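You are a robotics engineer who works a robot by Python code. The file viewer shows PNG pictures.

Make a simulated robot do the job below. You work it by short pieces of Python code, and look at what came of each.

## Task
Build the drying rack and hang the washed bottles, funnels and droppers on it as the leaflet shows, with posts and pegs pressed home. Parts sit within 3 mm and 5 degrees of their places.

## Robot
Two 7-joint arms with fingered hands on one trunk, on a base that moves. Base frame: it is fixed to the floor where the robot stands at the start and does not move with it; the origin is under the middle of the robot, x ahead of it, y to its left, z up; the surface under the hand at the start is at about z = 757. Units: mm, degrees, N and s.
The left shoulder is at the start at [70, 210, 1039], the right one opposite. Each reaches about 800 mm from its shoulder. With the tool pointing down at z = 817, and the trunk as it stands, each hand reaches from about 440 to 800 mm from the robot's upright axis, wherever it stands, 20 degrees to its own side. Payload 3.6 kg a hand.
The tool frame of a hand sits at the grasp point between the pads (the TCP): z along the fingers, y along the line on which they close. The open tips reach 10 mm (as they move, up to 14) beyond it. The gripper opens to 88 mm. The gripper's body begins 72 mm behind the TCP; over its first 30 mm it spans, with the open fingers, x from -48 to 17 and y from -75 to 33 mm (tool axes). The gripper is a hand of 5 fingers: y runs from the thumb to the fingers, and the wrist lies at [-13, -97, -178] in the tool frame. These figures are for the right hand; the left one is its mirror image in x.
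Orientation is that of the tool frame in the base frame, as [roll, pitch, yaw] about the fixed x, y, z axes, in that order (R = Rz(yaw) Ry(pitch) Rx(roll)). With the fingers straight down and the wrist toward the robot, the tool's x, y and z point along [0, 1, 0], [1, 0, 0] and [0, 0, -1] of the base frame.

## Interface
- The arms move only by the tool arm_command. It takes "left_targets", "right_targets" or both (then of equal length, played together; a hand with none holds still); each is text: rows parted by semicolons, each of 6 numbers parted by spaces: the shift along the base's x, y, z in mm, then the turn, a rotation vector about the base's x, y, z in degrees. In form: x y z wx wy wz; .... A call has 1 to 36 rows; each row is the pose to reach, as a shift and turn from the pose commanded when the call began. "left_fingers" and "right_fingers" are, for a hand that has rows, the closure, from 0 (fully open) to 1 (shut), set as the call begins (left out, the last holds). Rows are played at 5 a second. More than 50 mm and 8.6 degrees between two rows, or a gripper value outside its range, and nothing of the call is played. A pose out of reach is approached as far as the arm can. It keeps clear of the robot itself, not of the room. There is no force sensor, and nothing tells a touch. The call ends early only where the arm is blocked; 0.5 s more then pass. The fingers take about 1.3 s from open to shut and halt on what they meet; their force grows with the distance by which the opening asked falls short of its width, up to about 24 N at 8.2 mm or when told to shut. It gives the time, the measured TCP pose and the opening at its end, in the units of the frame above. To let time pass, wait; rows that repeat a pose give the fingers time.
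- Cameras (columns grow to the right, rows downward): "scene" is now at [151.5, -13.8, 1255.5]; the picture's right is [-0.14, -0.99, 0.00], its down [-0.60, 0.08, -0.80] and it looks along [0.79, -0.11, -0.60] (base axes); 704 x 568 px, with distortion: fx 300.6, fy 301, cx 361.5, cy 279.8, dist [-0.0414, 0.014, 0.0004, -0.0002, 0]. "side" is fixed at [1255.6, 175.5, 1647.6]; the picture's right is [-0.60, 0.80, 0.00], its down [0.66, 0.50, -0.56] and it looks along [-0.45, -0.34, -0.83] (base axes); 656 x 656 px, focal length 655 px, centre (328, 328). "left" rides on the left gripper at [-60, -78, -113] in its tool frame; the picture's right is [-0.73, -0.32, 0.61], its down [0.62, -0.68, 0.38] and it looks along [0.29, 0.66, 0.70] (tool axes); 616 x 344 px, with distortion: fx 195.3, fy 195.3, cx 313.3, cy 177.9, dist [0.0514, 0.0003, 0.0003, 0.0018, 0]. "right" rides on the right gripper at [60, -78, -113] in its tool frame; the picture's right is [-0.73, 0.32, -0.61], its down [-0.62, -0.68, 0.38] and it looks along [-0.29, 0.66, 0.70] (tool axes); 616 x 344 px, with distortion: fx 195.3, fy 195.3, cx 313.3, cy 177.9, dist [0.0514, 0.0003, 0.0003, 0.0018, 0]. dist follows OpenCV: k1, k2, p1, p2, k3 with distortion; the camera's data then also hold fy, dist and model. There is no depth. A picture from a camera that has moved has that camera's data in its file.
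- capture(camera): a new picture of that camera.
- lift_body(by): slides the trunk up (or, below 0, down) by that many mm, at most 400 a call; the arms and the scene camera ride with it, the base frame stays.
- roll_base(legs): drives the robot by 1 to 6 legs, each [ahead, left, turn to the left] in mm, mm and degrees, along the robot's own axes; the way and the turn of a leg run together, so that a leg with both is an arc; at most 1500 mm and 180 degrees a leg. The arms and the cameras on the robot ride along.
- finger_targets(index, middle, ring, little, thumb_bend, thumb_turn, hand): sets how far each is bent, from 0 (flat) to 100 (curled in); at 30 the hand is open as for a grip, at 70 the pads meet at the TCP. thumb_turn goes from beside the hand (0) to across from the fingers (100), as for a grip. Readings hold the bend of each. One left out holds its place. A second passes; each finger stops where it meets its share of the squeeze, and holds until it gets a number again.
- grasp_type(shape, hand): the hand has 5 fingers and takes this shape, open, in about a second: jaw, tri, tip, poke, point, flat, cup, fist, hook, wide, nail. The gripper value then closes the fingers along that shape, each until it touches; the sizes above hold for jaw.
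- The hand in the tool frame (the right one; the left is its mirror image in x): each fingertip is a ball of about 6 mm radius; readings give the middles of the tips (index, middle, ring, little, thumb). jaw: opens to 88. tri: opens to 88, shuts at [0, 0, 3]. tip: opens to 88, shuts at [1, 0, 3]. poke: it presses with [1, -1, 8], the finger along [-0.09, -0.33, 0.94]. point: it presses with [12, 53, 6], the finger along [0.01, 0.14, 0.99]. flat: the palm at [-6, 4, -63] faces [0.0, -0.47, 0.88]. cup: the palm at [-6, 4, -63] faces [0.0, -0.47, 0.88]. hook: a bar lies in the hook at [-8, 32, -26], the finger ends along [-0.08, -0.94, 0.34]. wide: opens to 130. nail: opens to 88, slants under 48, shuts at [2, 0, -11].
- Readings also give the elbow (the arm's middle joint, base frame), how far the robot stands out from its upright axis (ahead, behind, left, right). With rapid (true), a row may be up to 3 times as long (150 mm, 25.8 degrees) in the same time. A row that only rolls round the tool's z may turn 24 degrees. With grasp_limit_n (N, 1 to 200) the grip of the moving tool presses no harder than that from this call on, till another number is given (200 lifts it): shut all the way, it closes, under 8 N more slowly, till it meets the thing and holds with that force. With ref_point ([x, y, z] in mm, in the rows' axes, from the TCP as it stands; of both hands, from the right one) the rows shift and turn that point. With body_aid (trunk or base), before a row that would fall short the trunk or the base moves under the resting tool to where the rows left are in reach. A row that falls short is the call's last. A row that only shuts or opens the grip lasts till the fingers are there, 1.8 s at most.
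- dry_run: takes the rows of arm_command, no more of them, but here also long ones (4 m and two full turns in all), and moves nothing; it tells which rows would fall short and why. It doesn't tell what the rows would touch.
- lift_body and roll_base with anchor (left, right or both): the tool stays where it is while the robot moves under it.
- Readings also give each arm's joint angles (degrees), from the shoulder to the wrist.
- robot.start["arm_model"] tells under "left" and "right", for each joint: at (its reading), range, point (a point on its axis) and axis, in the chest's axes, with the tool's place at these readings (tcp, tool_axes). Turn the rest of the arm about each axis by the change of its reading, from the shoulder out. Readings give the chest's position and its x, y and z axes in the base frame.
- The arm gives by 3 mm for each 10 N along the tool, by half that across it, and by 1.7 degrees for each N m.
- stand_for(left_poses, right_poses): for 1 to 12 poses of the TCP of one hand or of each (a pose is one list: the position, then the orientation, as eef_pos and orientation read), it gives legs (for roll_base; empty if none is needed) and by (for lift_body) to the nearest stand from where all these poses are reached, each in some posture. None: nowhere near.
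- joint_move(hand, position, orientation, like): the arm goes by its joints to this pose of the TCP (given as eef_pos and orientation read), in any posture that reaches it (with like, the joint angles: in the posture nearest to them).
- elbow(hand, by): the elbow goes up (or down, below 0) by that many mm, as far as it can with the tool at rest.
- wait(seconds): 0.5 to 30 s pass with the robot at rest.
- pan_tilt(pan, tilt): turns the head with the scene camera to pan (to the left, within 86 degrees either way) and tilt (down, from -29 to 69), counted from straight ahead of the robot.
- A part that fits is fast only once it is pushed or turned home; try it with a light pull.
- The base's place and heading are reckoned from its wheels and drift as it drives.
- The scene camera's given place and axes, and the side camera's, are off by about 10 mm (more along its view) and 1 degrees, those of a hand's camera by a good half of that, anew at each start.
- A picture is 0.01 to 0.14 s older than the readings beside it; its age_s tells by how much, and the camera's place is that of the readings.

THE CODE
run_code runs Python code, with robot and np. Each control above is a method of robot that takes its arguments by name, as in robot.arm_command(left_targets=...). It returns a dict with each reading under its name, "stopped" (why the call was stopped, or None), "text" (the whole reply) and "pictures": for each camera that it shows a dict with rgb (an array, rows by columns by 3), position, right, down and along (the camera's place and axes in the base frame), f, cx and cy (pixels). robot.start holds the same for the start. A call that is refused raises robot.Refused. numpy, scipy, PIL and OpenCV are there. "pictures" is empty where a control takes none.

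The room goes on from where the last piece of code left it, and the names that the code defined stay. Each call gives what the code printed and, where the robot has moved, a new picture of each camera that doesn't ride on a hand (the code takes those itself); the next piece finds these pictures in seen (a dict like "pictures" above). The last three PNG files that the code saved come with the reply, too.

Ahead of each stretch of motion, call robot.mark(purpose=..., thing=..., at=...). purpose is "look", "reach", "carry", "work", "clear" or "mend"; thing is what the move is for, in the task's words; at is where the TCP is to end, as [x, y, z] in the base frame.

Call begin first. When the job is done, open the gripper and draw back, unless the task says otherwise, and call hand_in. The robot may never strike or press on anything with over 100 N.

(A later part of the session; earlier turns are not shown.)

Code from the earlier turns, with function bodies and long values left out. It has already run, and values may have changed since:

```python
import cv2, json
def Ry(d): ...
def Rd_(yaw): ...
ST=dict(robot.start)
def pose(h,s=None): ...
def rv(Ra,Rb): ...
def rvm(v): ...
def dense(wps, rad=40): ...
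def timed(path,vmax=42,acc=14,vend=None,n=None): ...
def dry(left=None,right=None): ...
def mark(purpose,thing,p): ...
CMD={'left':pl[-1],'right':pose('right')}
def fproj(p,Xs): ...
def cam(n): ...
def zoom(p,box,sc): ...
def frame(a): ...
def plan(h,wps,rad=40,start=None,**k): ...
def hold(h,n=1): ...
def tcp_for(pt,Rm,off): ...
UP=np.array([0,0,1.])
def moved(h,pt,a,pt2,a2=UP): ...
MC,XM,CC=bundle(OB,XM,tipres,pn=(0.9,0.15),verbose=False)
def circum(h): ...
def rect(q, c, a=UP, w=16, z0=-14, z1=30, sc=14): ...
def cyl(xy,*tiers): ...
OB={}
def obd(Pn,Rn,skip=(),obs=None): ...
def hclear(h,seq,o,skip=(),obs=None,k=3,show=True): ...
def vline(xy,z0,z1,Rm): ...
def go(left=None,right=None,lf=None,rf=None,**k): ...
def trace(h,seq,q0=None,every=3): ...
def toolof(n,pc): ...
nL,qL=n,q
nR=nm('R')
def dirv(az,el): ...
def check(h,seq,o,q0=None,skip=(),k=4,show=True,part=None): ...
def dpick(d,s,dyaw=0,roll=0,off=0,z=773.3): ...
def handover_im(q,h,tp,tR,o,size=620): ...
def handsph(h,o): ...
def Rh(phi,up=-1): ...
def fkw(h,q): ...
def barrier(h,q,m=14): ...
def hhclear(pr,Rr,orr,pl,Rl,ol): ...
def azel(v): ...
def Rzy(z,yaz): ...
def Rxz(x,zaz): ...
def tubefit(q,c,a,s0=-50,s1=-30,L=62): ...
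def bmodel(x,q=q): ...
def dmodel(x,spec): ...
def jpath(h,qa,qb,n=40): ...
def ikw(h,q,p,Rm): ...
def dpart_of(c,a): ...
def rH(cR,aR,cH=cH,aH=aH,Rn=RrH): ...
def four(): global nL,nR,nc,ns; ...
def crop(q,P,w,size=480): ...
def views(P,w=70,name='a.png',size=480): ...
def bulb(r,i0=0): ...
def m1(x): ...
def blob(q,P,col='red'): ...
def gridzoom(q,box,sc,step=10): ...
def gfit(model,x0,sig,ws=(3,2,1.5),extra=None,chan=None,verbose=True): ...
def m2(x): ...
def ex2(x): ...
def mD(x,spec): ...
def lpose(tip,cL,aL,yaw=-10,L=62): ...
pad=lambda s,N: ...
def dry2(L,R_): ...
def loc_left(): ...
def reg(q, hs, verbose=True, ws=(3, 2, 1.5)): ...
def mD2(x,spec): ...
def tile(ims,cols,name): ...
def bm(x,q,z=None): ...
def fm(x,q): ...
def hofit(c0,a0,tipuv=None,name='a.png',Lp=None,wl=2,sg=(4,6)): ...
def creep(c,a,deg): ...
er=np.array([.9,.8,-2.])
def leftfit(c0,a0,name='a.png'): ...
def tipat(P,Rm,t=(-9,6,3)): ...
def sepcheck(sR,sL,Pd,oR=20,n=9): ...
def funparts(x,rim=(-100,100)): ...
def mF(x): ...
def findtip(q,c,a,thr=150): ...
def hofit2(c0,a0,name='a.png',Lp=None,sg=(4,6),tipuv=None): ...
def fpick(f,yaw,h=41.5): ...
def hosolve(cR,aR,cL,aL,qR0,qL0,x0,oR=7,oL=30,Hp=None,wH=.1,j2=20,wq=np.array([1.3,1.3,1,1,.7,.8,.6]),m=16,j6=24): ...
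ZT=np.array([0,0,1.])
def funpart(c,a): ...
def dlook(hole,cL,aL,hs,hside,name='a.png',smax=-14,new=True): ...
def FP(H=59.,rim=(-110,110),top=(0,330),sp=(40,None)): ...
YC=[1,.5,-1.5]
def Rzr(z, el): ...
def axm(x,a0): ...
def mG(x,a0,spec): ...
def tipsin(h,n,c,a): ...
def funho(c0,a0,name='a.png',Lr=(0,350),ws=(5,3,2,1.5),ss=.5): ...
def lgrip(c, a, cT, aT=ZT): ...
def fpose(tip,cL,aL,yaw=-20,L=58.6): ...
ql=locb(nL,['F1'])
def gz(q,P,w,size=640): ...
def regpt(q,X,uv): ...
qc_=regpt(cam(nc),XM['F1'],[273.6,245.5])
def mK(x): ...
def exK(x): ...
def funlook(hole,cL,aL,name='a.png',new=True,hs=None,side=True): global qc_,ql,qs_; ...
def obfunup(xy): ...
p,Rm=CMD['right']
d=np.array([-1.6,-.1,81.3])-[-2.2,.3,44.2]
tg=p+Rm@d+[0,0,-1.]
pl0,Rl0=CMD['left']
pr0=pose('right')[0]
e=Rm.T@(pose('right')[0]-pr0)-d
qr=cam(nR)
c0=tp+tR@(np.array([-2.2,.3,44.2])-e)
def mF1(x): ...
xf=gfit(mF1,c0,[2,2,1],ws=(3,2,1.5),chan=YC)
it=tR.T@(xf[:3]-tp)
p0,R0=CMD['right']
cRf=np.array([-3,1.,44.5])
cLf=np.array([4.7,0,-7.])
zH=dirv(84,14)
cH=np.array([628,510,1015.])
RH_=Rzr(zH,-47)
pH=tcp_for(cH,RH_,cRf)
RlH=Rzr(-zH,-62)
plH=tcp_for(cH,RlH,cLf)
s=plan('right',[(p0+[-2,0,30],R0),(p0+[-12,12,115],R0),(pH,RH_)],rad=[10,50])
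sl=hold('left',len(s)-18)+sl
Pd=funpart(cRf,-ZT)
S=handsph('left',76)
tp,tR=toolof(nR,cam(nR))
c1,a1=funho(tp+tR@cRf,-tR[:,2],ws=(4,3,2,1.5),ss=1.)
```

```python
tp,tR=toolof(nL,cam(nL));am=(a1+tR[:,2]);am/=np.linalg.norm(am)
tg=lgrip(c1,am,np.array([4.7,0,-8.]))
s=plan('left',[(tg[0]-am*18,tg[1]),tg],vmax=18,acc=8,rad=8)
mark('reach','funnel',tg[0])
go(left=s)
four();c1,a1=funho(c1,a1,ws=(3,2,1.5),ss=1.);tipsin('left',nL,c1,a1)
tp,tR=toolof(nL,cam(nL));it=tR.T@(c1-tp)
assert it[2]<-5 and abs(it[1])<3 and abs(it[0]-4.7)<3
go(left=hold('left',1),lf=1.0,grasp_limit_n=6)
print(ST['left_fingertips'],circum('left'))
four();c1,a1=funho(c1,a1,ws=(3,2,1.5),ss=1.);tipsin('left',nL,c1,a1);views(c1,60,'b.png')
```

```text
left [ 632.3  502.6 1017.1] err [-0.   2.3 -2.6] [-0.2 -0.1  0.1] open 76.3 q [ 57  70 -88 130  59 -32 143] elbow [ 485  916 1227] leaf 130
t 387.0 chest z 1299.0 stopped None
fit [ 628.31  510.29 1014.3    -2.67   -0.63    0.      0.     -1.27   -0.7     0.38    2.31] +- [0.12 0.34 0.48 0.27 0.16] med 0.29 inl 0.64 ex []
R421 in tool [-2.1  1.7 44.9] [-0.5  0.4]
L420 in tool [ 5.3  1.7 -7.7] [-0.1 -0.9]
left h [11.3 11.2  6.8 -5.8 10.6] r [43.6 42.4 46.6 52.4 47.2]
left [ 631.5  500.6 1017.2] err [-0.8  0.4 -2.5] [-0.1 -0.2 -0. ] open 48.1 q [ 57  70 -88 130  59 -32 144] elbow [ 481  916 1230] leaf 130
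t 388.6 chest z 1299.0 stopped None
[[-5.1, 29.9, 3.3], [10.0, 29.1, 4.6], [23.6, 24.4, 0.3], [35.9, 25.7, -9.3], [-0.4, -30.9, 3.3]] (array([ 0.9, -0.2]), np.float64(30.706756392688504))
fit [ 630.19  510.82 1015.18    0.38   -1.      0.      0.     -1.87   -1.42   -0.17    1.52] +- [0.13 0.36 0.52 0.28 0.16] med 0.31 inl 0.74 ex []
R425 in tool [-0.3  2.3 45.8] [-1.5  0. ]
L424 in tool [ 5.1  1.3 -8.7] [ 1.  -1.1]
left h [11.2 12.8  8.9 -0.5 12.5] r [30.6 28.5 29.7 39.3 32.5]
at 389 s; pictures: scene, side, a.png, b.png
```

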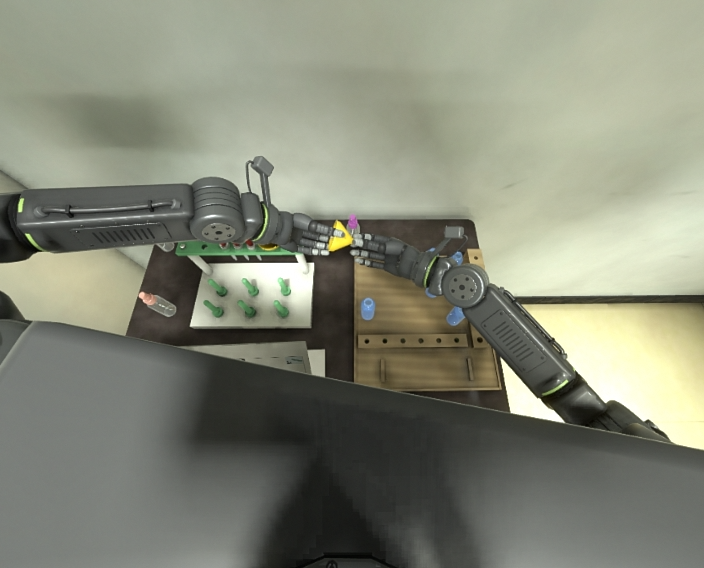

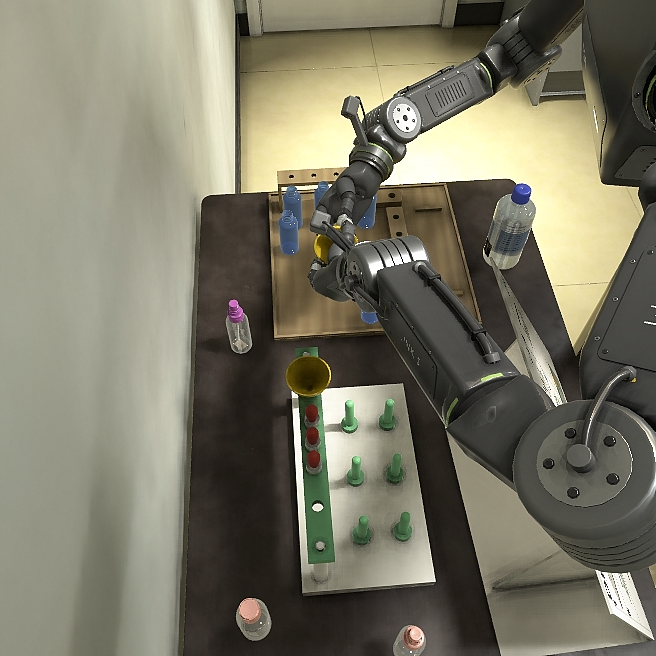

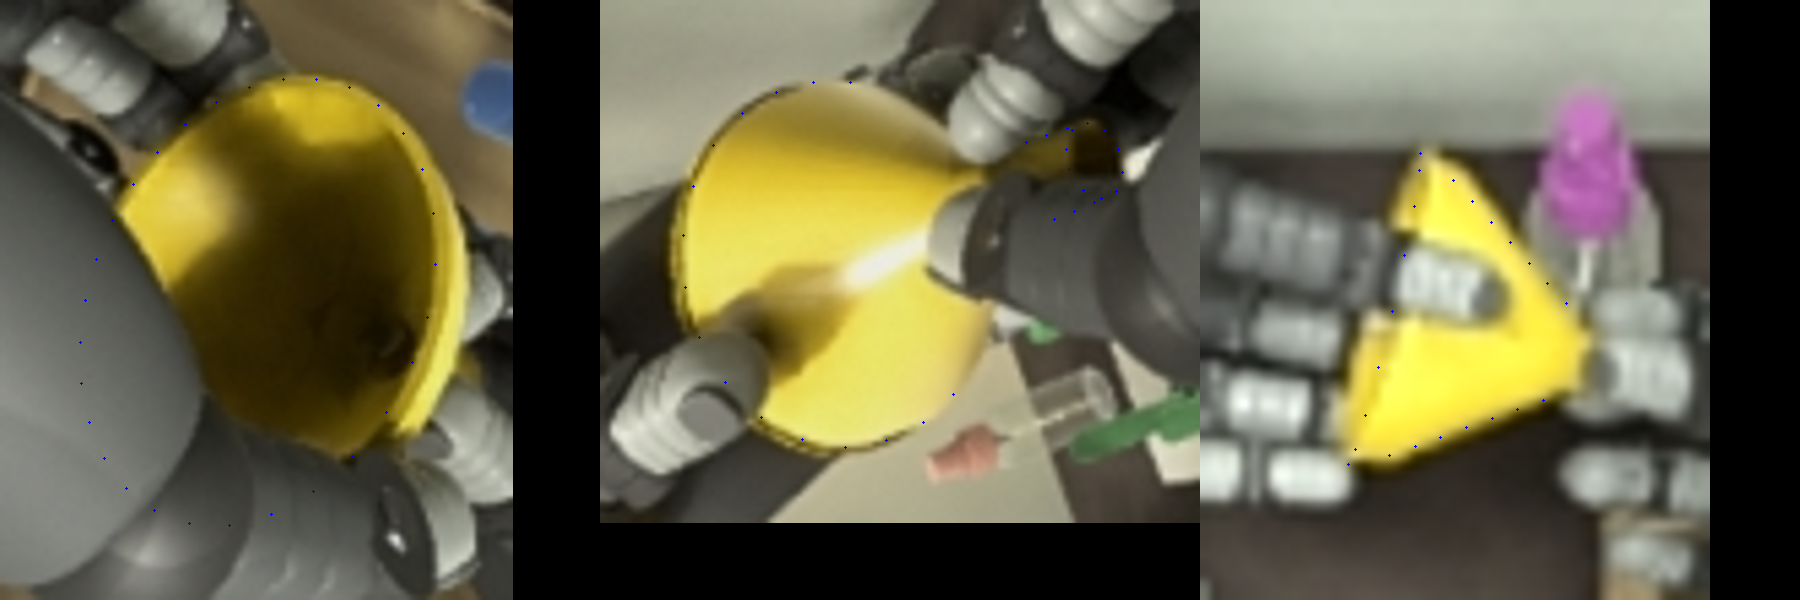

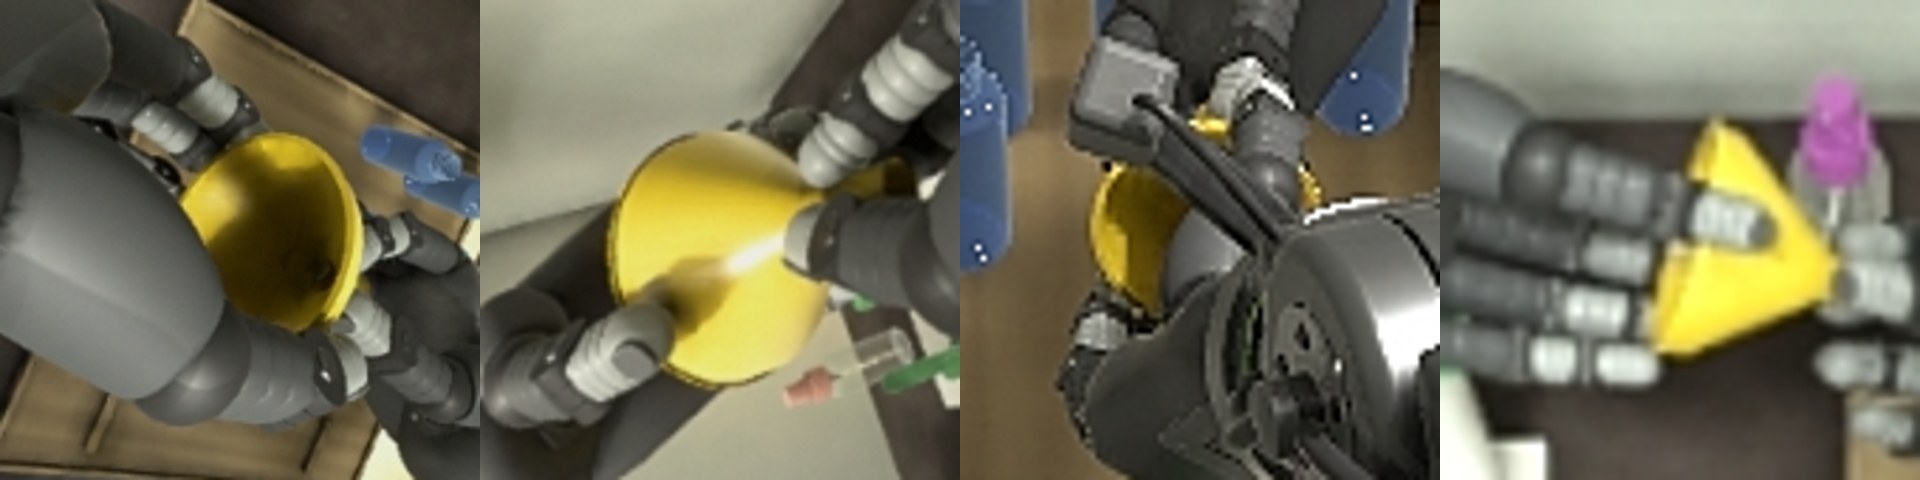

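```python
mark('clear','funnel',CMD['right'][0])
go(right=hold('right',1),rf=0.70)
print(ST['left_fingertips'])
four();c1,a1=funho(c1,a1,ws=(5,3,2,1.5),ss=1.)
tp,tR=toolof(nL,cam(nL));cL,aL=tR.T@(c1-tp),tR.T@a1
q=cam('R349');q2=cam('R317')
ims=[rect(qq,np.r_[XM['b6'][:2],763.7+2.],w=22,z0=-6,z1=100,sc=8) for qq in(q,q2,cam('R305'))]
tile(ims,3,'b.png')
```

```text
right [ 626.   465.2 1006.9] err [ 1. -1. -0.] [0.1 0.1 0.2] open 24.9 q [ 10  28 -46 109  75 -28  87] elbow [ 294  116 1025] leaf 205
t 390.1 chest z 1299.0 stopped None
[[-4.4, 24.5, 2.6], [8.5, 27.8, 3.2], [23.2, 23.3, 0.0], [36.1, 22.7, -10.2], [0.2, -26.9, 2.0]]
fit [ 629.82  516.44 1018.66    8.23    4.21   -0.     -0.     -3.53   -1.19   -2.3    -0.19] +- [0.11 0.37 0.59 0.32 0.17] med 0.17 inl 0.80 ex []
R429 in tool [ 0.2  0.3 52.1] [-4.   8.9]
L428 in tool [  5.   -0.9 -14.7] [1.3 8.1]
elev 53.3 az -127 d 240
elev 69.3 az -169 d 159
elev 54.6 az 177 d 175
at 390 s; pictures: scene, side, a.png, b.png
```

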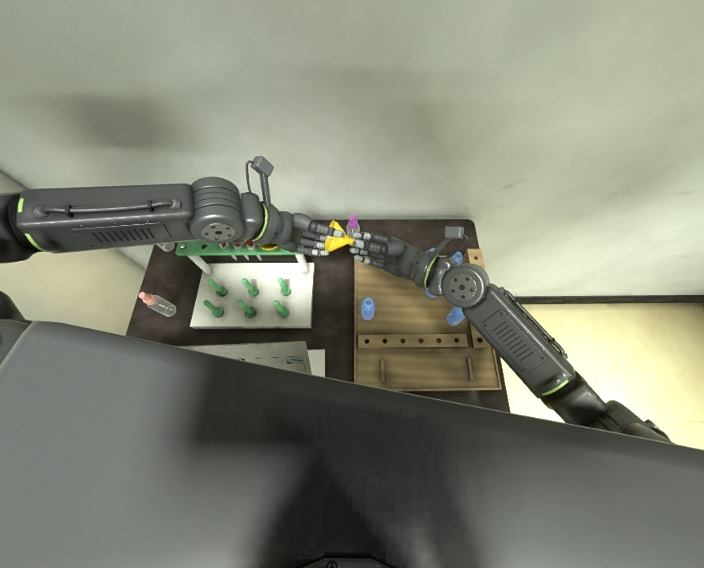

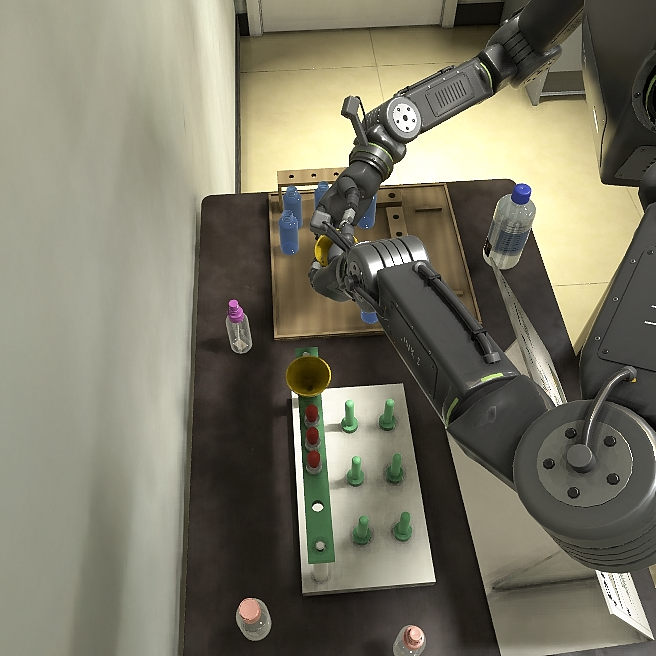

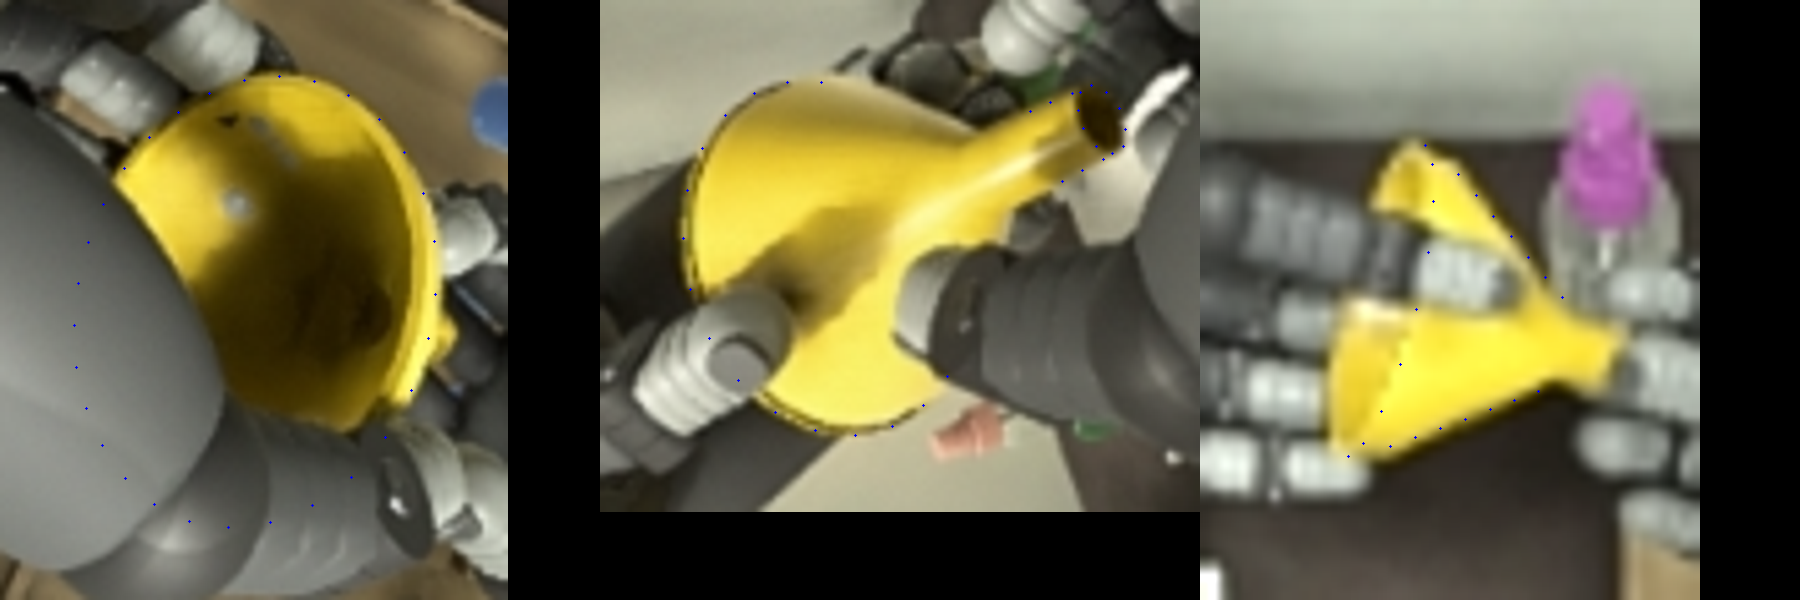

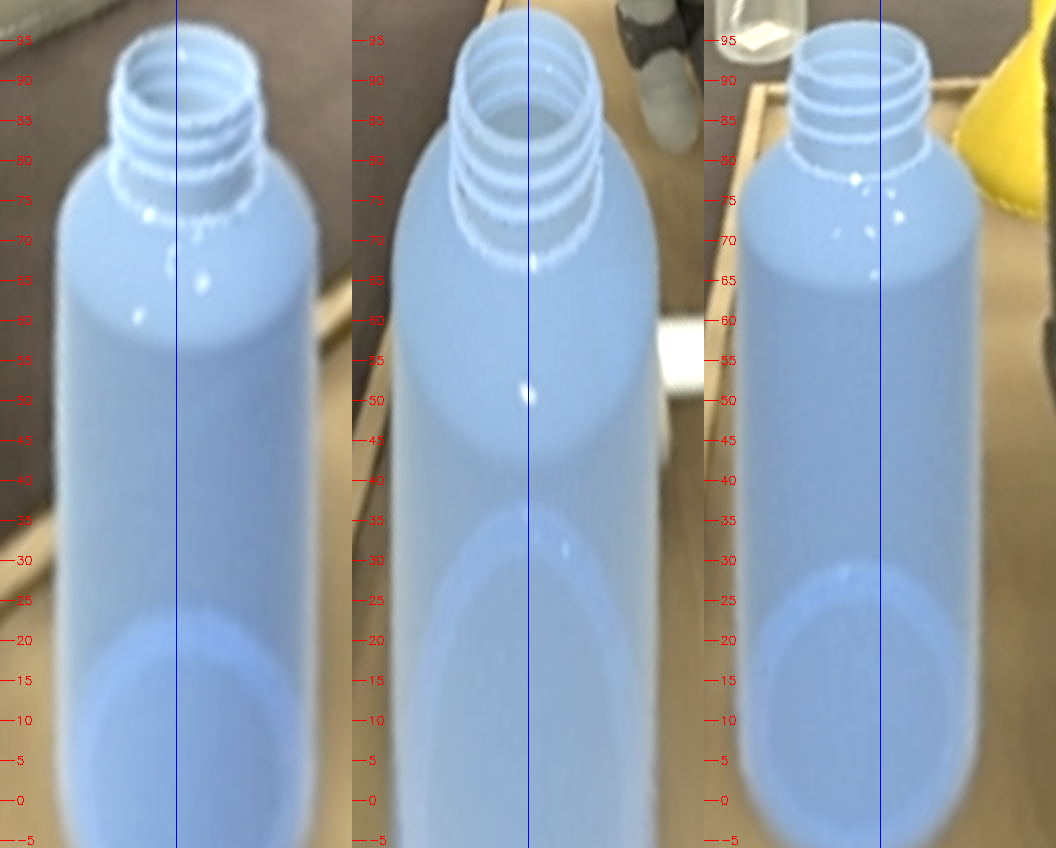

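```python
print(OB['rail'][:2],len(OB['rail']))
OBs=dict(OB);OB['F2']=obfunup(XM['F2'])
def obbotdown(xy): return cyl(xy,(10,792,804),(16.5,804,884))
BL=91.3;ZSEAT=792.3
def bplace(peg,yaw,beta=0,depth=14,dz=0):
    Rm=Rd_(yaw)@Ry(beta);return tcp_for(np.r_[XM[peg][:2],ZSEAT+BL-depth+dz],Rm,[1.5,-.3,3]),Rm
print(bplace('H1',-90,20)[1][:,2])
for peg in('H1','H2','H3'):
    for yaw,beta in((-60,20),(-90,0),(-90,10),(-100,0),(-110,0),(-120,0),(-130,0),(-110,8)):
        p,Rm=bplace(peg,yaw,beta);s=[(p+[0,0,z],Rm) for z in(90,60,40,20,10,0)]
        print(peg,yaw,beta,hclear('left',s,42,skip=(peg,),k=3,show=False),'|',hclear('left',s,0,skip=(peg,),k=2,show=False))
```

```text
[(np.float64(672.5105786498972), np.float64(853.0011225871276), 16, 895.5, 907.5), (np.float64(672.5880257838888), np.float64(844.0014984913371), 16, 895.5, 907.5)] 29
[ 0.3  0.  -0.9]
H1 -60 20 F1:-7 rail:-5 P1:13 | F1:-9 rail:3
H1 -90 0 F1:-8 rail:-3 P1:4 | F1:-8 rail:-4
H1 -90 10 F1:1 rail:3 P1:11 | F1:-6 rail:3
H1 -100 0 F1:-6 rail:4 P1:11 | F1:-6 rail:1
H1 -110 0 F1:-1 rail:11 P1:19 | F1:-2 rail:4
H1 -120 0 F1:2 rail:17 D1:20 | F1:2 rail:8
H1 -130 0 F1:2 rail:12 D1:20 | F1:3 rail:12
H1 -110 8 F1:7 rail:14 P1:21 | F1:2 rail:6
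H2 -60 20 rail:-5 D1:-0 D2:6 | rail:3 D2:9
H2 -90 0 rail:-4 D1:3 F1:5 | rail:-4 D1:2
H2 -90 10 rail:3 F1:9 D1:10 | rail:3 D1:10
H2 -100 0 rail:4 F1:5 D2:7 | rail:1 D2:7
H2 -110 0 F1:9 D2:9 D1:10 | rail:4 D2:9
H2 -120 0 D2:9 D1:12 F1:14 | rail:8 D2:9
H2 -130 0 D2:11 rail:12 D1:14 | D2:11 rail:12
H2 -110 8 rail:14 F1:14 D2:20 | rail:6 D1:16
H3 -60 20 F2:-9 rail:-5 D3:12 | F2:-9 rail:3
H3 -90 0 F2:-10 rail:-4 D3:4 | F2:-10 rail:-4
H3 -90 10 F2:-1 rail:3 D3:11 | F2:-8 rail:3
H3 -100 0 F2:-7 rail:4 D3:10 | F2:-7 rail:1
H3 -110 0 F2:-3 rail:11 D3:16 | F2:-4 rail:4
H3 -120 0 F2:1 rail:16 D3:20 | F2:1 rail:8
H3 -130 0 F2:3 rail:12 D3:23 | F2:3 rail:12
H3 -110 8 F2:5 rail:14 D3:22 | F2:-0 rail:6
at 390 s; pictures: none, as the robot has not moved
```

```python
def mc(h,s,o,skip):
    S=handsph(h,o);return min(obd(p+S[:,:3]@Rm.T,S[:,3],skip)[0][0] for p,Rm in s)
for depth in(14,8):
  print('depth',depth)
  for beta in(0,10,15,20,25,30):
    row=[]
    for yaw in(-80,-90,-100,-110,-120,-130):
        v=[]
        for peg in('H1','H3'):
            p,Rm=bplace(peg,yaw,beta,depth);s=[(p+[0,0,z],Rm) for z in(75,60,50,40,30,20,10,0)];v.append(min(mc('left',s,40,(peg,)),mc('left',s,20,(peg,))))
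        row.append('%4.0f'%min(v))
    print(beta,' '.join(row))
q0=np.array([70,80,-95,125,70,-40,20.])
for peg in('H1','H3','G1','G3'):
  for yaw,beta in((-95,25),(-110,18)):
    p,Rm=bplace(peg,yaw,beta);s=plan('left',[(p+[0,0,90],Rm),(p,Rm)],start=(np.array([640,700,1000.]),Rd_(-40)));print(peg,yaw,beta,end=' ');check('left',s[len(s)//2:],40,q0=check('left',s[:len(s)//2],40,q0=q0,show=False),skip=(peg,),k=3)
```

```text
depth 14
0  -11  -10   -7   -3    1    3
10   -9   -6   -1    5   10   10
15   -7   -5    0    6   12   10
20   -6   -3    2    7   13   10
25   -5   -1    4    9   14   10
30   -3    1    6   11   14   10
depth 8
0  -12  -10   -3    1    5    3
10   -7   -6   -1    5   11   10
15   -9   -5    0    6   12   10
20   -7   -3    2    7   13   10
25   -5   -1    4    9   14    9
30   -3    1    6   11   14    9
H1 -95 25 left n 7 fails [] step 10 rail:12 F1:12 P1:22 | q [  51   77 -103  117   53   -8  -38] J6 -21.0 -8.0 elbow [ 449.  938. 1232.]
H1 -110 18 left n 8 fails [] step 11 rail:17 F1:18 P1:25 | q [  55   74 -101  110  111  -25  -99] J6 -33.0 -25.0 elbow [ 465.  929. 1230.]
H3 -95 25 left n 7 fails [6] step 20 F2:10 rail:12 D3:24 | q [  93   91 -147  101  164  -25 -156] J6 -31.0 -23.0 elbow [ 394.  963. 1275.]
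H3 -110 18 left n 8 fails [] step 13 F2:17 rail:17 D3:27 | q [  64   86 -113   93  146  -42 -144] J6 -48.0 -36.0 elbow [ 420.  955. 1266.]
G1 -95 25 left n 7 fails [] step 18 leaf:1 arm-leaf:11 G2:42 | q [  42   81 -101  125    7  -10    2] J6 -20.0 -10.0 elbow [ 426.  948. 1237.]
G1 -110 18 left n 8 fails [] step 11 H1:42 G2:43 F1:44 | q [  53   79 -105  119   99  -19  -91] J6 -29.0 -19.0 elbow [ 443.  942. 1240.]
G3 -95 25 left n 7 fails [] step 21 leaf:4 arm-leaf:14 G2:41 | q [  92  101 -147  108  153  -24 -152] J6 -31.0 -21.0 elbow [ 339.  970. 1273.]
G3 -110 18 left n 8 fails [] step 13 G2:42 H3:42 leaf:48 | q [  70   93 -124  102  145  -37 -147] J6 -46.0 -33.0 elbow [ 385.  965. 1280.]
at 390 s; pictures: none, as the robot has not moved
```

```python
BETA=11;aLb=np.array([-np.sin(np.radians(BETA)),0,np.cos(np.radians(BETA))])   # base to neck, left tool
cLb=np.array([1.5,-.3,3])-14*aLb    # base centre, left tool
cRb=np.array([-1.8,0.3,86.5]);aRb=-ZT
def bpick(b,yaw,h=83.5):
    Rm=Rd_(yaw);return tcp_for(np.r_[XM[b][:2],763.7+h],Rm,[-1.8,.3,3]),Rm
def botpart(c,a): return np.array([np.r_[c+a*s,r] for s,r in((14,18),(30,17),(45,17),(60,17),(75,13),(84,11))])
p,Rm=bplace('H2',-120,BETA);s=plan('left',[(p+[0,0,90],Rm),(p,Rm)],start=(np.array([640,700,1000.]),Rd_(-40)));qB=check('left',s,40,q0=q0,skip=('H2',),k=3)
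qBh=check('left',vline(p,p[2],p[2]+75,Rm),40,q0=qB,skip=('H2',),k=3)
p0,R0=CMD['right'];QP={}
for b,yaw in(('b6',40),('b4',40),('b1',40),('b5',40),('b3',40),('b2',40)):
    pp,Rp=bpick(b,yaw);s=plan('right',[(p0-R0[:,2]*40,R0),(pp+[0,20,130],Rp),(pp+[0,0,40],Rp),(pp,Rp)],rad=30);print(b,yaw,end=' ');QP[b]=check('right',s[-6:],34,q0=check('right',s[:-6],34,show=False),skip=(b,),k=3)
SB_=[]
for x0 in([15,30,-50,108,75,-25,90,60,72,-93,125,67,-24,130],[15,30,-50,108,90,-35,90,60,72,-100,120,120,-40,-40],[20,30,-55,100,110,-45,60,60,72,-100,120,100,-50,0]):
    SB_.append(hosolve(cRb,aRb,cLb,aLb,QP['b4'],qBh,np.array(x0,float),oR=19,oL=46,Hp=np.array([630,520,1020]),wH=.05))
```

```text
left n 16 fails [] step 17 rail:21 F1:22 D2:25 | q [  59   77 -102   98  126  -46 -121] J6 -53.0 -28.0 elbow [ 457.  936. 1243.]
left n 8 fails [] step 2 rail:21 F1:22 D2:25 | q [  66   85  -98  108  122  -54 -111] J6 -54.0 -46.0 elbow [ 428.  953. 1272.]
b6 40 right n 6 fails [] step 7 holder:70 leaf:82 arm-leaf:114 | q [ 35  28 -86 111  15 -56  39] J6 -75.0 -56.0 elbow [ 389.  102. 1069.]
b4 40 right n 6 fails [] step 6 b5:14 b3:25 b2:27 | q [ 30  46 -66 104  43 -42   5] J6 -60.0 -42.0 elbow [ 337.   30. 1104.]
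b1 40 right n 6 fails [] step 6 b2:19 stand:25 b4:32 | q [ 17  58 -59 115  42 -37   4] J6 -55.0 -37.0 elbow [ 268.   -6. 1130.]
b5 40 right n 6 fails [] step 5 b3:22 b4:25 b2:43 | q [ 38  37 -67  90  52 -42  -3] J6 -60.0 -42.0 elbow [ 387.   60. 1101.]
b3 40 right n 6 fails [] step 5 stand:12 b2:12 b5:14 | q [ 34  42 -60  90  61 -42 -15] J6 -59.0 -42.0 elbow [ 360.   38. 1106.]
b2 40 right n 6 fails [] step 5 b3:3 stand:4 b4:19 | q [ 27  50 -59 101  56 -40  -9] J6 -57.0 -40.0 elbow [ 317.   13. 1115.]
18.4 [ 12  31 -44 117  54 -24  61  53  70 -90 113 148 -24  54] R [ 636.  443. 1042.] z [ 87. -12.] y [-3. -1.] axis [-93.  12.] L y [-28. -62.] z [-103.    7.] hh 57 elb [ 297.   97. 1036.] [ 479.  919. 1220.]
13.8 [  4  27 -52 100 133 -24  78  57  70 -88 115 148 -24 -51] R [595. 468. 975.] z [53. 37.] y [ 78. -51.] axis [-127.  -37.] L y [-52.  19.] z [-120.  -47.] hh 58 elb [ 263.  124. 1018.] [ 485.  917. 1227.]
13.8 [  4  27 -52 100 133 -24  78  57  70 -88 115 148 -24 -51] R [595. 468. 975.] z [53. 37.] y [ 78. -51.] axis [-127.  -37.] L y [-52.  19.] z [-120.  -47.] hh 58 elb [ 263.  124. 1018.] [ 485.  917. 1227.]
at 390 s; pictures: none, as the robot has not moved
```

```python
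import inspect, time
print(OB.keys())
print(pose('left'),pose('right'))
print(CMD)
```

```text
dict_keys(['b2', 'b3', 'b4', 'b5', 'b6', 'b1', 'G1', 'P1', 'P2', 'spray', 'pink1', 'pink2', 'water', 'stand', 'strut', 'H1', 'G3', 'G2', 'H3', 'H2', 'holder', 'rail', 'D1', 'D2', 'D3', 'F1', 'F2'])
(array([ 631.6,  500.9, 1017.2]), array([[-0.9,  0.5, -0.1],
       [ 0.2,  0.2, -1. ],
       [-0.5, -0.8, -0.3]])) (array([ 626. ,  465.2, 1006.9]), array([[ 0.7,  0.7,  0.1],
       [-0.2,  0.1,  1. ],
       [ 0.7, -0.7,  0.2]]))
{'left': (array([ 632.3,  500.3, 1019.7]), array([[-0.9,  0.5, -0.1],
       [ 0.2,  0.2, -1. ],
       [-0.5, -0.8, -0.3]])), 'right': (array([ 624.9,  466.2, 1006.9]), array([[ 0.7,  0.7,  0.1],
       [-0.2,  0.1,  1. ],
       [ 0.7, -0.7,  0.2]]))}
at 390 s; pictures: none, as the robot has not moved
```

```python
print(XM['F2'],XM['F1'],XM['b6'],zH,cL,aL)
pr0,Rr0=CMD['right'];pl0,Rl0=CMD['left']
ph,Rh_=fpose(XM['F2']+[0,0,14],cL,aL,yaw=-20)
print(ph,azel(Rh_[:,2]),azel(Rh_[:,1]))
obF2=OB.pop('F2')
Pf=funpart(cL,aL)
for via in ([pl0+zH*22,np.array([655,640,1035.]),ph+[0,-25,25]],[pl0+zH*22,np.array([650,660,1045.]),ph+[0,-15,30]]):
    wps=[(via[0],Rl0)]+[(via[1],rvm(rv(Rl0,Rh_)*.7)@Rl0),(via[2],Rh_),(ph,Rh_)]
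    sL=hold('left',1)+plan('left',wps,rad=40,vend=(14,20))
    check('left',sL,50,part=Pf,k=6)
    print(np.array([np.r_[p,p+Rm@(cL+58.6*aL)] for p,Rm in sL]).round())
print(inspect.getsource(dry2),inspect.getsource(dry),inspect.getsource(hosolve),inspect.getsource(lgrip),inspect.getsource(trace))
```

```text
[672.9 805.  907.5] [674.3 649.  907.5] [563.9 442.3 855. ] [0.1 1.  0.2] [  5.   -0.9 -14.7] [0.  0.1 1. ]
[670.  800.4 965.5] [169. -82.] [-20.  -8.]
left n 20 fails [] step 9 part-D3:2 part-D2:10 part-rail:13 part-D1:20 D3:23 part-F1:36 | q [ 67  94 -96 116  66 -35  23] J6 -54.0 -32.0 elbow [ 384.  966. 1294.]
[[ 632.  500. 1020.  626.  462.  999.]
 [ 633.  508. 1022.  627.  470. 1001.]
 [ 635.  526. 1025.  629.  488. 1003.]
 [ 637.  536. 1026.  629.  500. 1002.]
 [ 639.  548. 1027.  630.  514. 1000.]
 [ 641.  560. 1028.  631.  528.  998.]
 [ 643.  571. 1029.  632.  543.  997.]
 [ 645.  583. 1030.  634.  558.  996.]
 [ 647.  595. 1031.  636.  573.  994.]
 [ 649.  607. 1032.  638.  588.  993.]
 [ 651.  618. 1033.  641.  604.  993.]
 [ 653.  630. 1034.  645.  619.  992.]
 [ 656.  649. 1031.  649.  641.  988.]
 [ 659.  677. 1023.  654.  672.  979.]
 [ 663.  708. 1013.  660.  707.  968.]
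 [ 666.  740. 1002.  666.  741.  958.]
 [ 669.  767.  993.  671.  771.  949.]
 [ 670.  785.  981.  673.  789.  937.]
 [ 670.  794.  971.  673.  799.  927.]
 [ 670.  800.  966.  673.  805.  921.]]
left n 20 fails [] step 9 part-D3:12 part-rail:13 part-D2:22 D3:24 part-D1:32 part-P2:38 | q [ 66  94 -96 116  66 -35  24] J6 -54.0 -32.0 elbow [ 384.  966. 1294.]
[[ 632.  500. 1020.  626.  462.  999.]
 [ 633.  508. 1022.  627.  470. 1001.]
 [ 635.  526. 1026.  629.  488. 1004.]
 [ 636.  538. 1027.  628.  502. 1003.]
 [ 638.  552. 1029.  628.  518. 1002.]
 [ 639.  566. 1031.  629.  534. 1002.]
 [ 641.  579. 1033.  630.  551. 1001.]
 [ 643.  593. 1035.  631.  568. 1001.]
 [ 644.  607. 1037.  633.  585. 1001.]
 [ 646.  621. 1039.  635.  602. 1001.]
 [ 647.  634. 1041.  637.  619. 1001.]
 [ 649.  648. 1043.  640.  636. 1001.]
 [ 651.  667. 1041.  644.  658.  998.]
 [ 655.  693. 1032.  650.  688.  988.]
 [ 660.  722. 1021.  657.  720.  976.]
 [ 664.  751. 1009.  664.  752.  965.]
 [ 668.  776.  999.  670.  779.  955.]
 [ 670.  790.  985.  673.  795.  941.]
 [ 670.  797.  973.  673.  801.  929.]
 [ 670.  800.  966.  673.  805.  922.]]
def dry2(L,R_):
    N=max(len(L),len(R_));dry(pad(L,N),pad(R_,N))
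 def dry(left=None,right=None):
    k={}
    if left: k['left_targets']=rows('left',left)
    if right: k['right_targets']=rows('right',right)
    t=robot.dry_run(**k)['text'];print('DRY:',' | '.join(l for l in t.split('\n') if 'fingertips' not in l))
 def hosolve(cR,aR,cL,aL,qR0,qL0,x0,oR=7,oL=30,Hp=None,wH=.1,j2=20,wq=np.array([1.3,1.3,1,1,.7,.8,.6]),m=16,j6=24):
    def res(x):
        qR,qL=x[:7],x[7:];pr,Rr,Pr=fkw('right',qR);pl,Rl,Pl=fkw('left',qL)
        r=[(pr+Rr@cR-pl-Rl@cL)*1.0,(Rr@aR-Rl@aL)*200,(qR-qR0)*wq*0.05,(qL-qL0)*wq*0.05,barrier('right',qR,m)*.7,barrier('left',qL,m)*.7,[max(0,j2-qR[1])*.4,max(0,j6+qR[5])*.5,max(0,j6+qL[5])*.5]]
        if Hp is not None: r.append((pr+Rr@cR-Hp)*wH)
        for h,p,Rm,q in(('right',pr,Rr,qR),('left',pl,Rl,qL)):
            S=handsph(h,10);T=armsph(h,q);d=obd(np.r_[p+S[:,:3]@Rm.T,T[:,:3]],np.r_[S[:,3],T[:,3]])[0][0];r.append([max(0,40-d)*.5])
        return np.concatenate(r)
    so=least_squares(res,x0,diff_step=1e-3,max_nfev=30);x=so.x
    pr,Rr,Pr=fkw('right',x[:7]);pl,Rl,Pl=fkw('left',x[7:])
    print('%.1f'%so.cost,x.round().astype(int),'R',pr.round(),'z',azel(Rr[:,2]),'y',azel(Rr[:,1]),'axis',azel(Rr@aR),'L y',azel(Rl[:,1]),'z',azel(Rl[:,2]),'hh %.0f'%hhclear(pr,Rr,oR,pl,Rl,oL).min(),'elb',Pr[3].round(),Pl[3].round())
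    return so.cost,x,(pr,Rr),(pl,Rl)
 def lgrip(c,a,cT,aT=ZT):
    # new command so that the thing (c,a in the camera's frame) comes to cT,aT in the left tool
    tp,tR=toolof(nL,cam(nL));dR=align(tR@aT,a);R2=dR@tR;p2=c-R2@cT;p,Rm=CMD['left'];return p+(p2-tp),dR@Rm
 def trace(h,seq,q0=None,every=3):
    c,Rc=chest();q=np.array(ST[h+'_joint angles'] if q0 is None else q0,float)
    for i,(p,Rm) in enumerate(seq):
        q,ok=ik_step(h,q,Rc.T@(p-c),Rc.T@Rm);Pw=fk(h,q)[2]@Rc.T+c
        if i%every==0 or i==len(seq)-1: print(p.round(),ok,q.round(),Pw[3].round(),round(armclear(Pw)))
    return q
at 390 s; pictures: none, as the robot has not moved
```

```python
wps=[(pl0+zH*22,Rl0),(np.array([650,670,1048.]),rvm(rv(Rl0,Rh_)*.75)@Rl0),(ph+[-1,-4,42],Rh_),(ph,Rh_)]
sL=hold('left',1)+plan('left',wps,rad=40,vend=(14,20))
check('left',sL,50,part=Pf,k=6)
pb,Rb=bpick('b6',40)
wR=[(pr0-Rr0[:,2]*45,Rr0),(np.array([590,425,960.]),rvm(rv(Rr0,Rb)*.6)@Rr0),(pb+[0,0,45],Rb)]
sR=plan('right',wR,rad=30)
check('right',sR,34,k=6)
sepcheck(sR,sL,Pf,25,12)
print(pb,azel(Rb[:,1]),len(sR),len(sL))
trace('right',sR)
dry2(sL,sR)
```

```text
left n 20 fails [] step 11 part-rail:13 D3:24 part-D3:25 part-D2:36 part-P2:38 part-D1:43 | q [ 66  94 -96 116  66 -35  23] J6 -55.0 -32.0 elbow [ 384.  966. 1294.]
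right n 22 fails [] step 8 b6:33 leaf:84 b4:97 arm-b1:99 holder:112 b1:113 | q [ 34  28 -78 118  19 -64  35] J6 -64.0 -27.0 elbow [ 384.  101. 1066.]
2/27 25/58 57/91 70/103 85/117 101/131 117/145 133/159 149/173 166/187 183/201 200/215 
[562.5 443.5 850.2] [40.  0.] 22 20
[ 624.  458. 1005.] True [ 10.  29. -45. 109.  77. -27.  85.] [ 290.  111. 1028.] 211
[615. 423. 990.] True [ 12.  35. -45. 108.  87. -32.  68.] [ 293.   80. 1046.] 252
[607. 424. 980.] True [ 18.  37. -49. 108.  81. -38.  59.] [ 315.   69. 1059.] 257
[599. 424. 970.] True [ 24.  37. -53. 111.  71. -44.  54.] [ 337.   63. 1071.] 251
[591. 425. 960.] True [ 29.  37. -58. 114.  59. -50.  49.] [ 356.   63. 1080.] 234
[580. 432. 936.] True [ 32.  34. -65. 117.  44. -55.  44.] [ 370.   74. 1078.] 196
[569. 439. 909.] True [ 33.  31. -73. 118.  28. -61.  38.] [ 380.   90. 1071.] 148
[563. 443. 895.] True [ 34.  28. -78. 118.  19. -64.  35.] [ 384.  101. 1066.] 120
DRY: every row is in reach
at 390 s; pictures: scene, side
```

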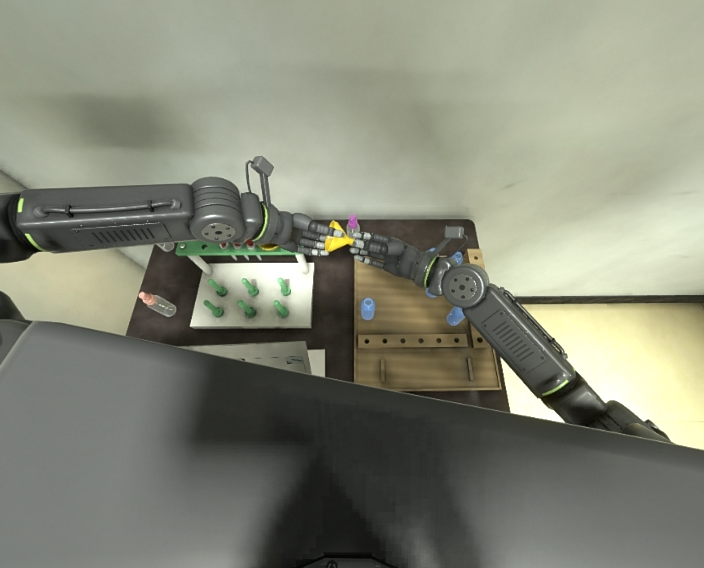

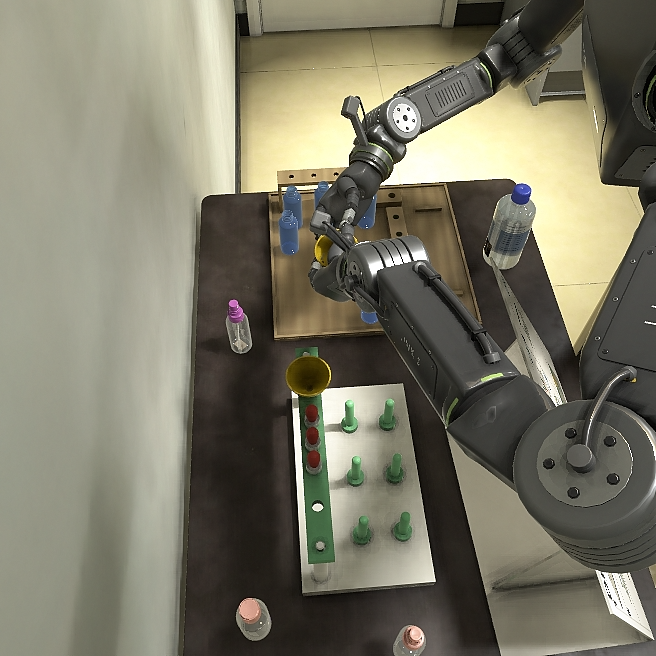

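```python
mark('carry','funnel',ph)
go(sL,sR,rf=0.61)
c1,a1,cL,aL=funlook('F2',cL,aL,hs=['F2'] if False else None)
```

```text
left [670.2 801.1 962.3] err [ 0.2  0.7 -3.2] [-0.   0.2 -0.2] open 40.2 q [ 64  95 -94 117  66 -35  24] elbow [ 383  967 1294] leaf 151
right [561.8 443.1 895.1] err [-0.8 -0.4 -0.1] [ 0.1 -0.2 -0.1] open 32.2 q [ 33  29 -78 119  18 -65  35] elbow [ 383  102 1064] leaf 118
t 395.0 chest z 1296.0 stopped None
fit [675.26 805.5  975.33  -0.71  -1.  ] +- [0.24 0.09 0.3  0.37 0.58] med 0.34 inl 0.72 ex []
tip-hole [ 2.9 -0.7  9.2] axis [  0.5  -1.1 -57.3] in left [  5.5   1.5 -13.3] [ 0.6  9.  56.6] cam-read [-0.1  0.1  0.2]
at 395 s; pictures: scene, side, a.png
```

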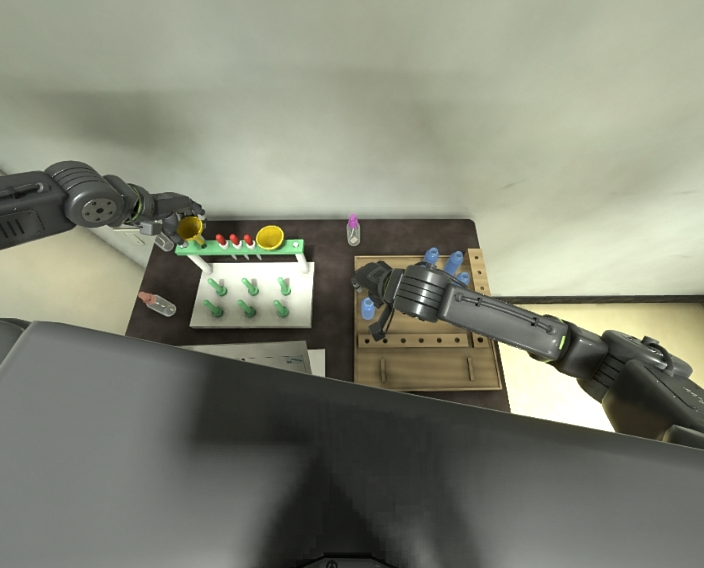

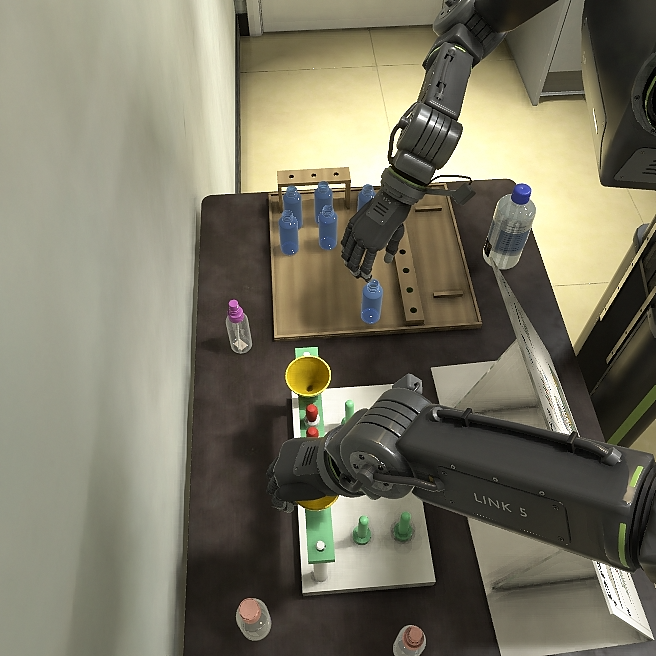

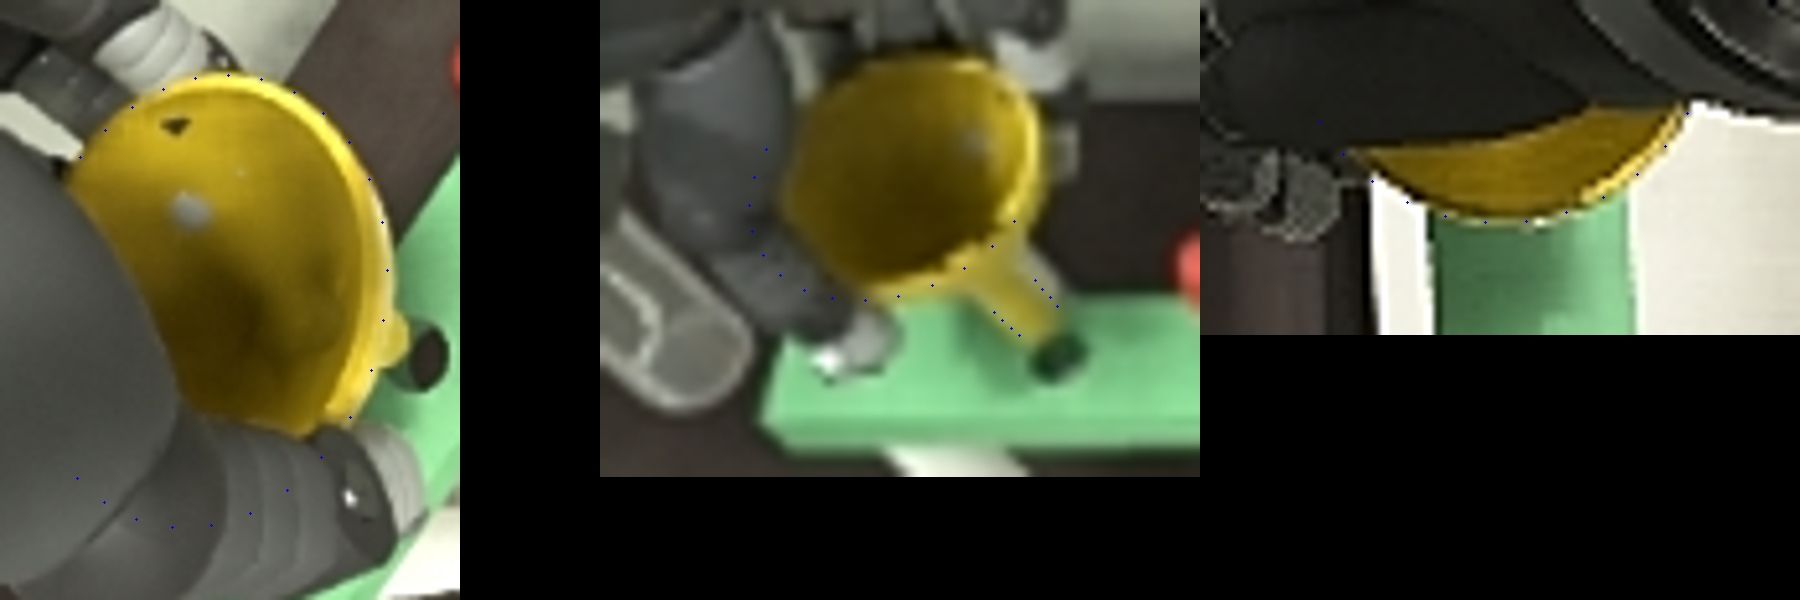

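```python
tip=c1+58.6*a1
def ring(c,r,a=UP,n=24): 
    u,v=frame(np.array(a,float))[:2];return np.array([c+r*(np.cos(t)*u+np.sin(t)*v) for t in np.linspace(0,2*np.pi,n,endpoint=False)])
```

```text
at 395 s; pictures: none, as the robot has not moved
```

```python
def drawrings(q,P,w,rings,size=640):
    u=np.round(fproj(q,P)[0]).astype(int);r=int(w*q['f']/np.linalg.norm(P-q['position']));box=(u[0]-r,u[1]-r,u[0]+r,u[1]+r);sc=size/(2*r)
    im=zoom(q,box,sc).copy()
    for pts,col in rings:
        for v in fproj(q,pts): cv2.circle(im,tuple(int(round(t)) for t in (v-box[:2]+.5)*sc-.5),1,col,-1)
    return im
rs=[(ring(XM['F2'],6.6),(255,0,0)),(ring(tip,4.8,a1),(0,0,255))]
tile([drawrings(q,XM['F2']+[0,0,5],22,rs) for q in (ql,qc_)],2,'a.png')
```

```text
at 395 s; pictures: a.png
```

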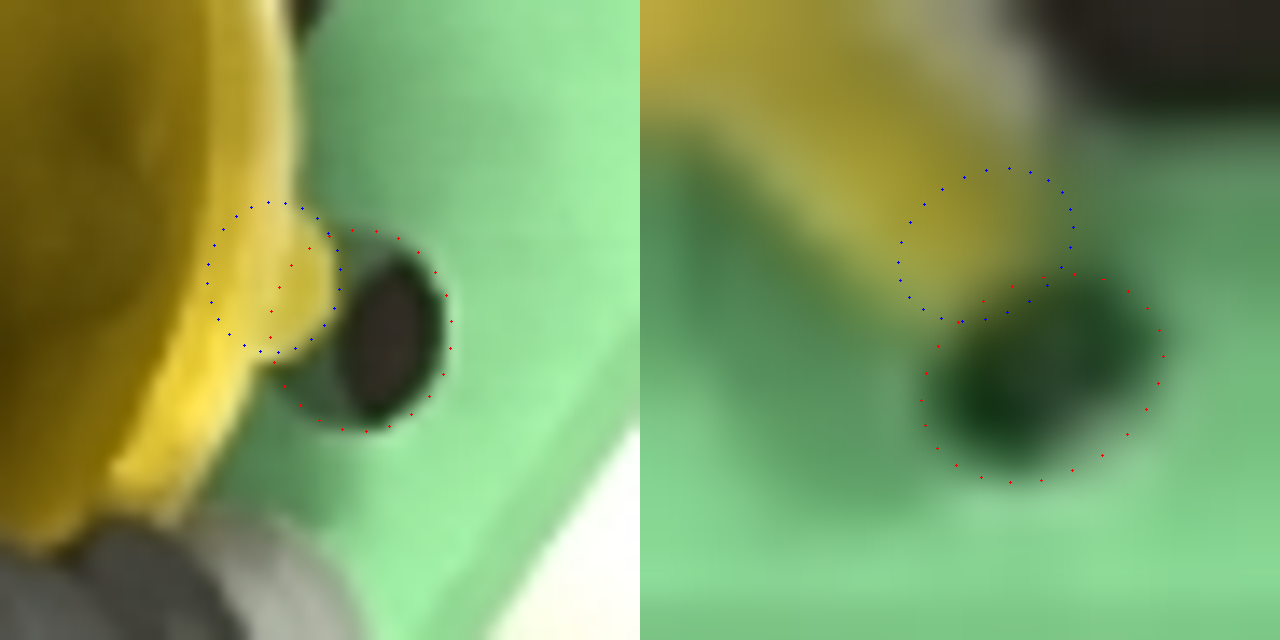

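```python
tipc=tip+[-.4,.4,0]
p1,R1=moved('left',tipc,a1,XM['F2']+[0,0,3.],-UP)
print(p1-CMD['left'][0])
go(timed(dense([CMD['left'],(p1,R1)],10),n=2))
c1,a1,cL,aL=funlook('F2',cL,aL,name='b.png');tip=c1+58.6*a1
rs=[(ring(XM['F2'],6.6),(255,0,0)),(ring(tip,4.8,a1),(0,0,255))]
tile([drawrings(q,XM['F2']+[0,0,5],22,rs) for q in (ql,qc_)],2,'a.png')
```

```text
[-2.  -0.7 -6.3]
left [668.2 801.  956.7] err [ 0.2  1.3 -2.5] [ 0.   0.2 -0.1] open 40.2 q [ 63  94 -94 117  64 -36  26] elbow [ 387  967 1293] leaf 147
t 395.8 chest z 1296.0 stopped None
fit [672.8  805.52 968.9   -0.12  -0.16] +- [0.23 0.1  0.29 0.38 0.58] med 0.38 inl 0.71 ex []
tip-hole [0.  0.6 2.8] axis [  0.1   0.1 -57.3] in left [  6.    1.5 -13.3] [ 0.4  9.2 56.6] cam-read [-0.8  0.  -0.6]
at 396 s; pictures: scene, side, b.png, a.png
```

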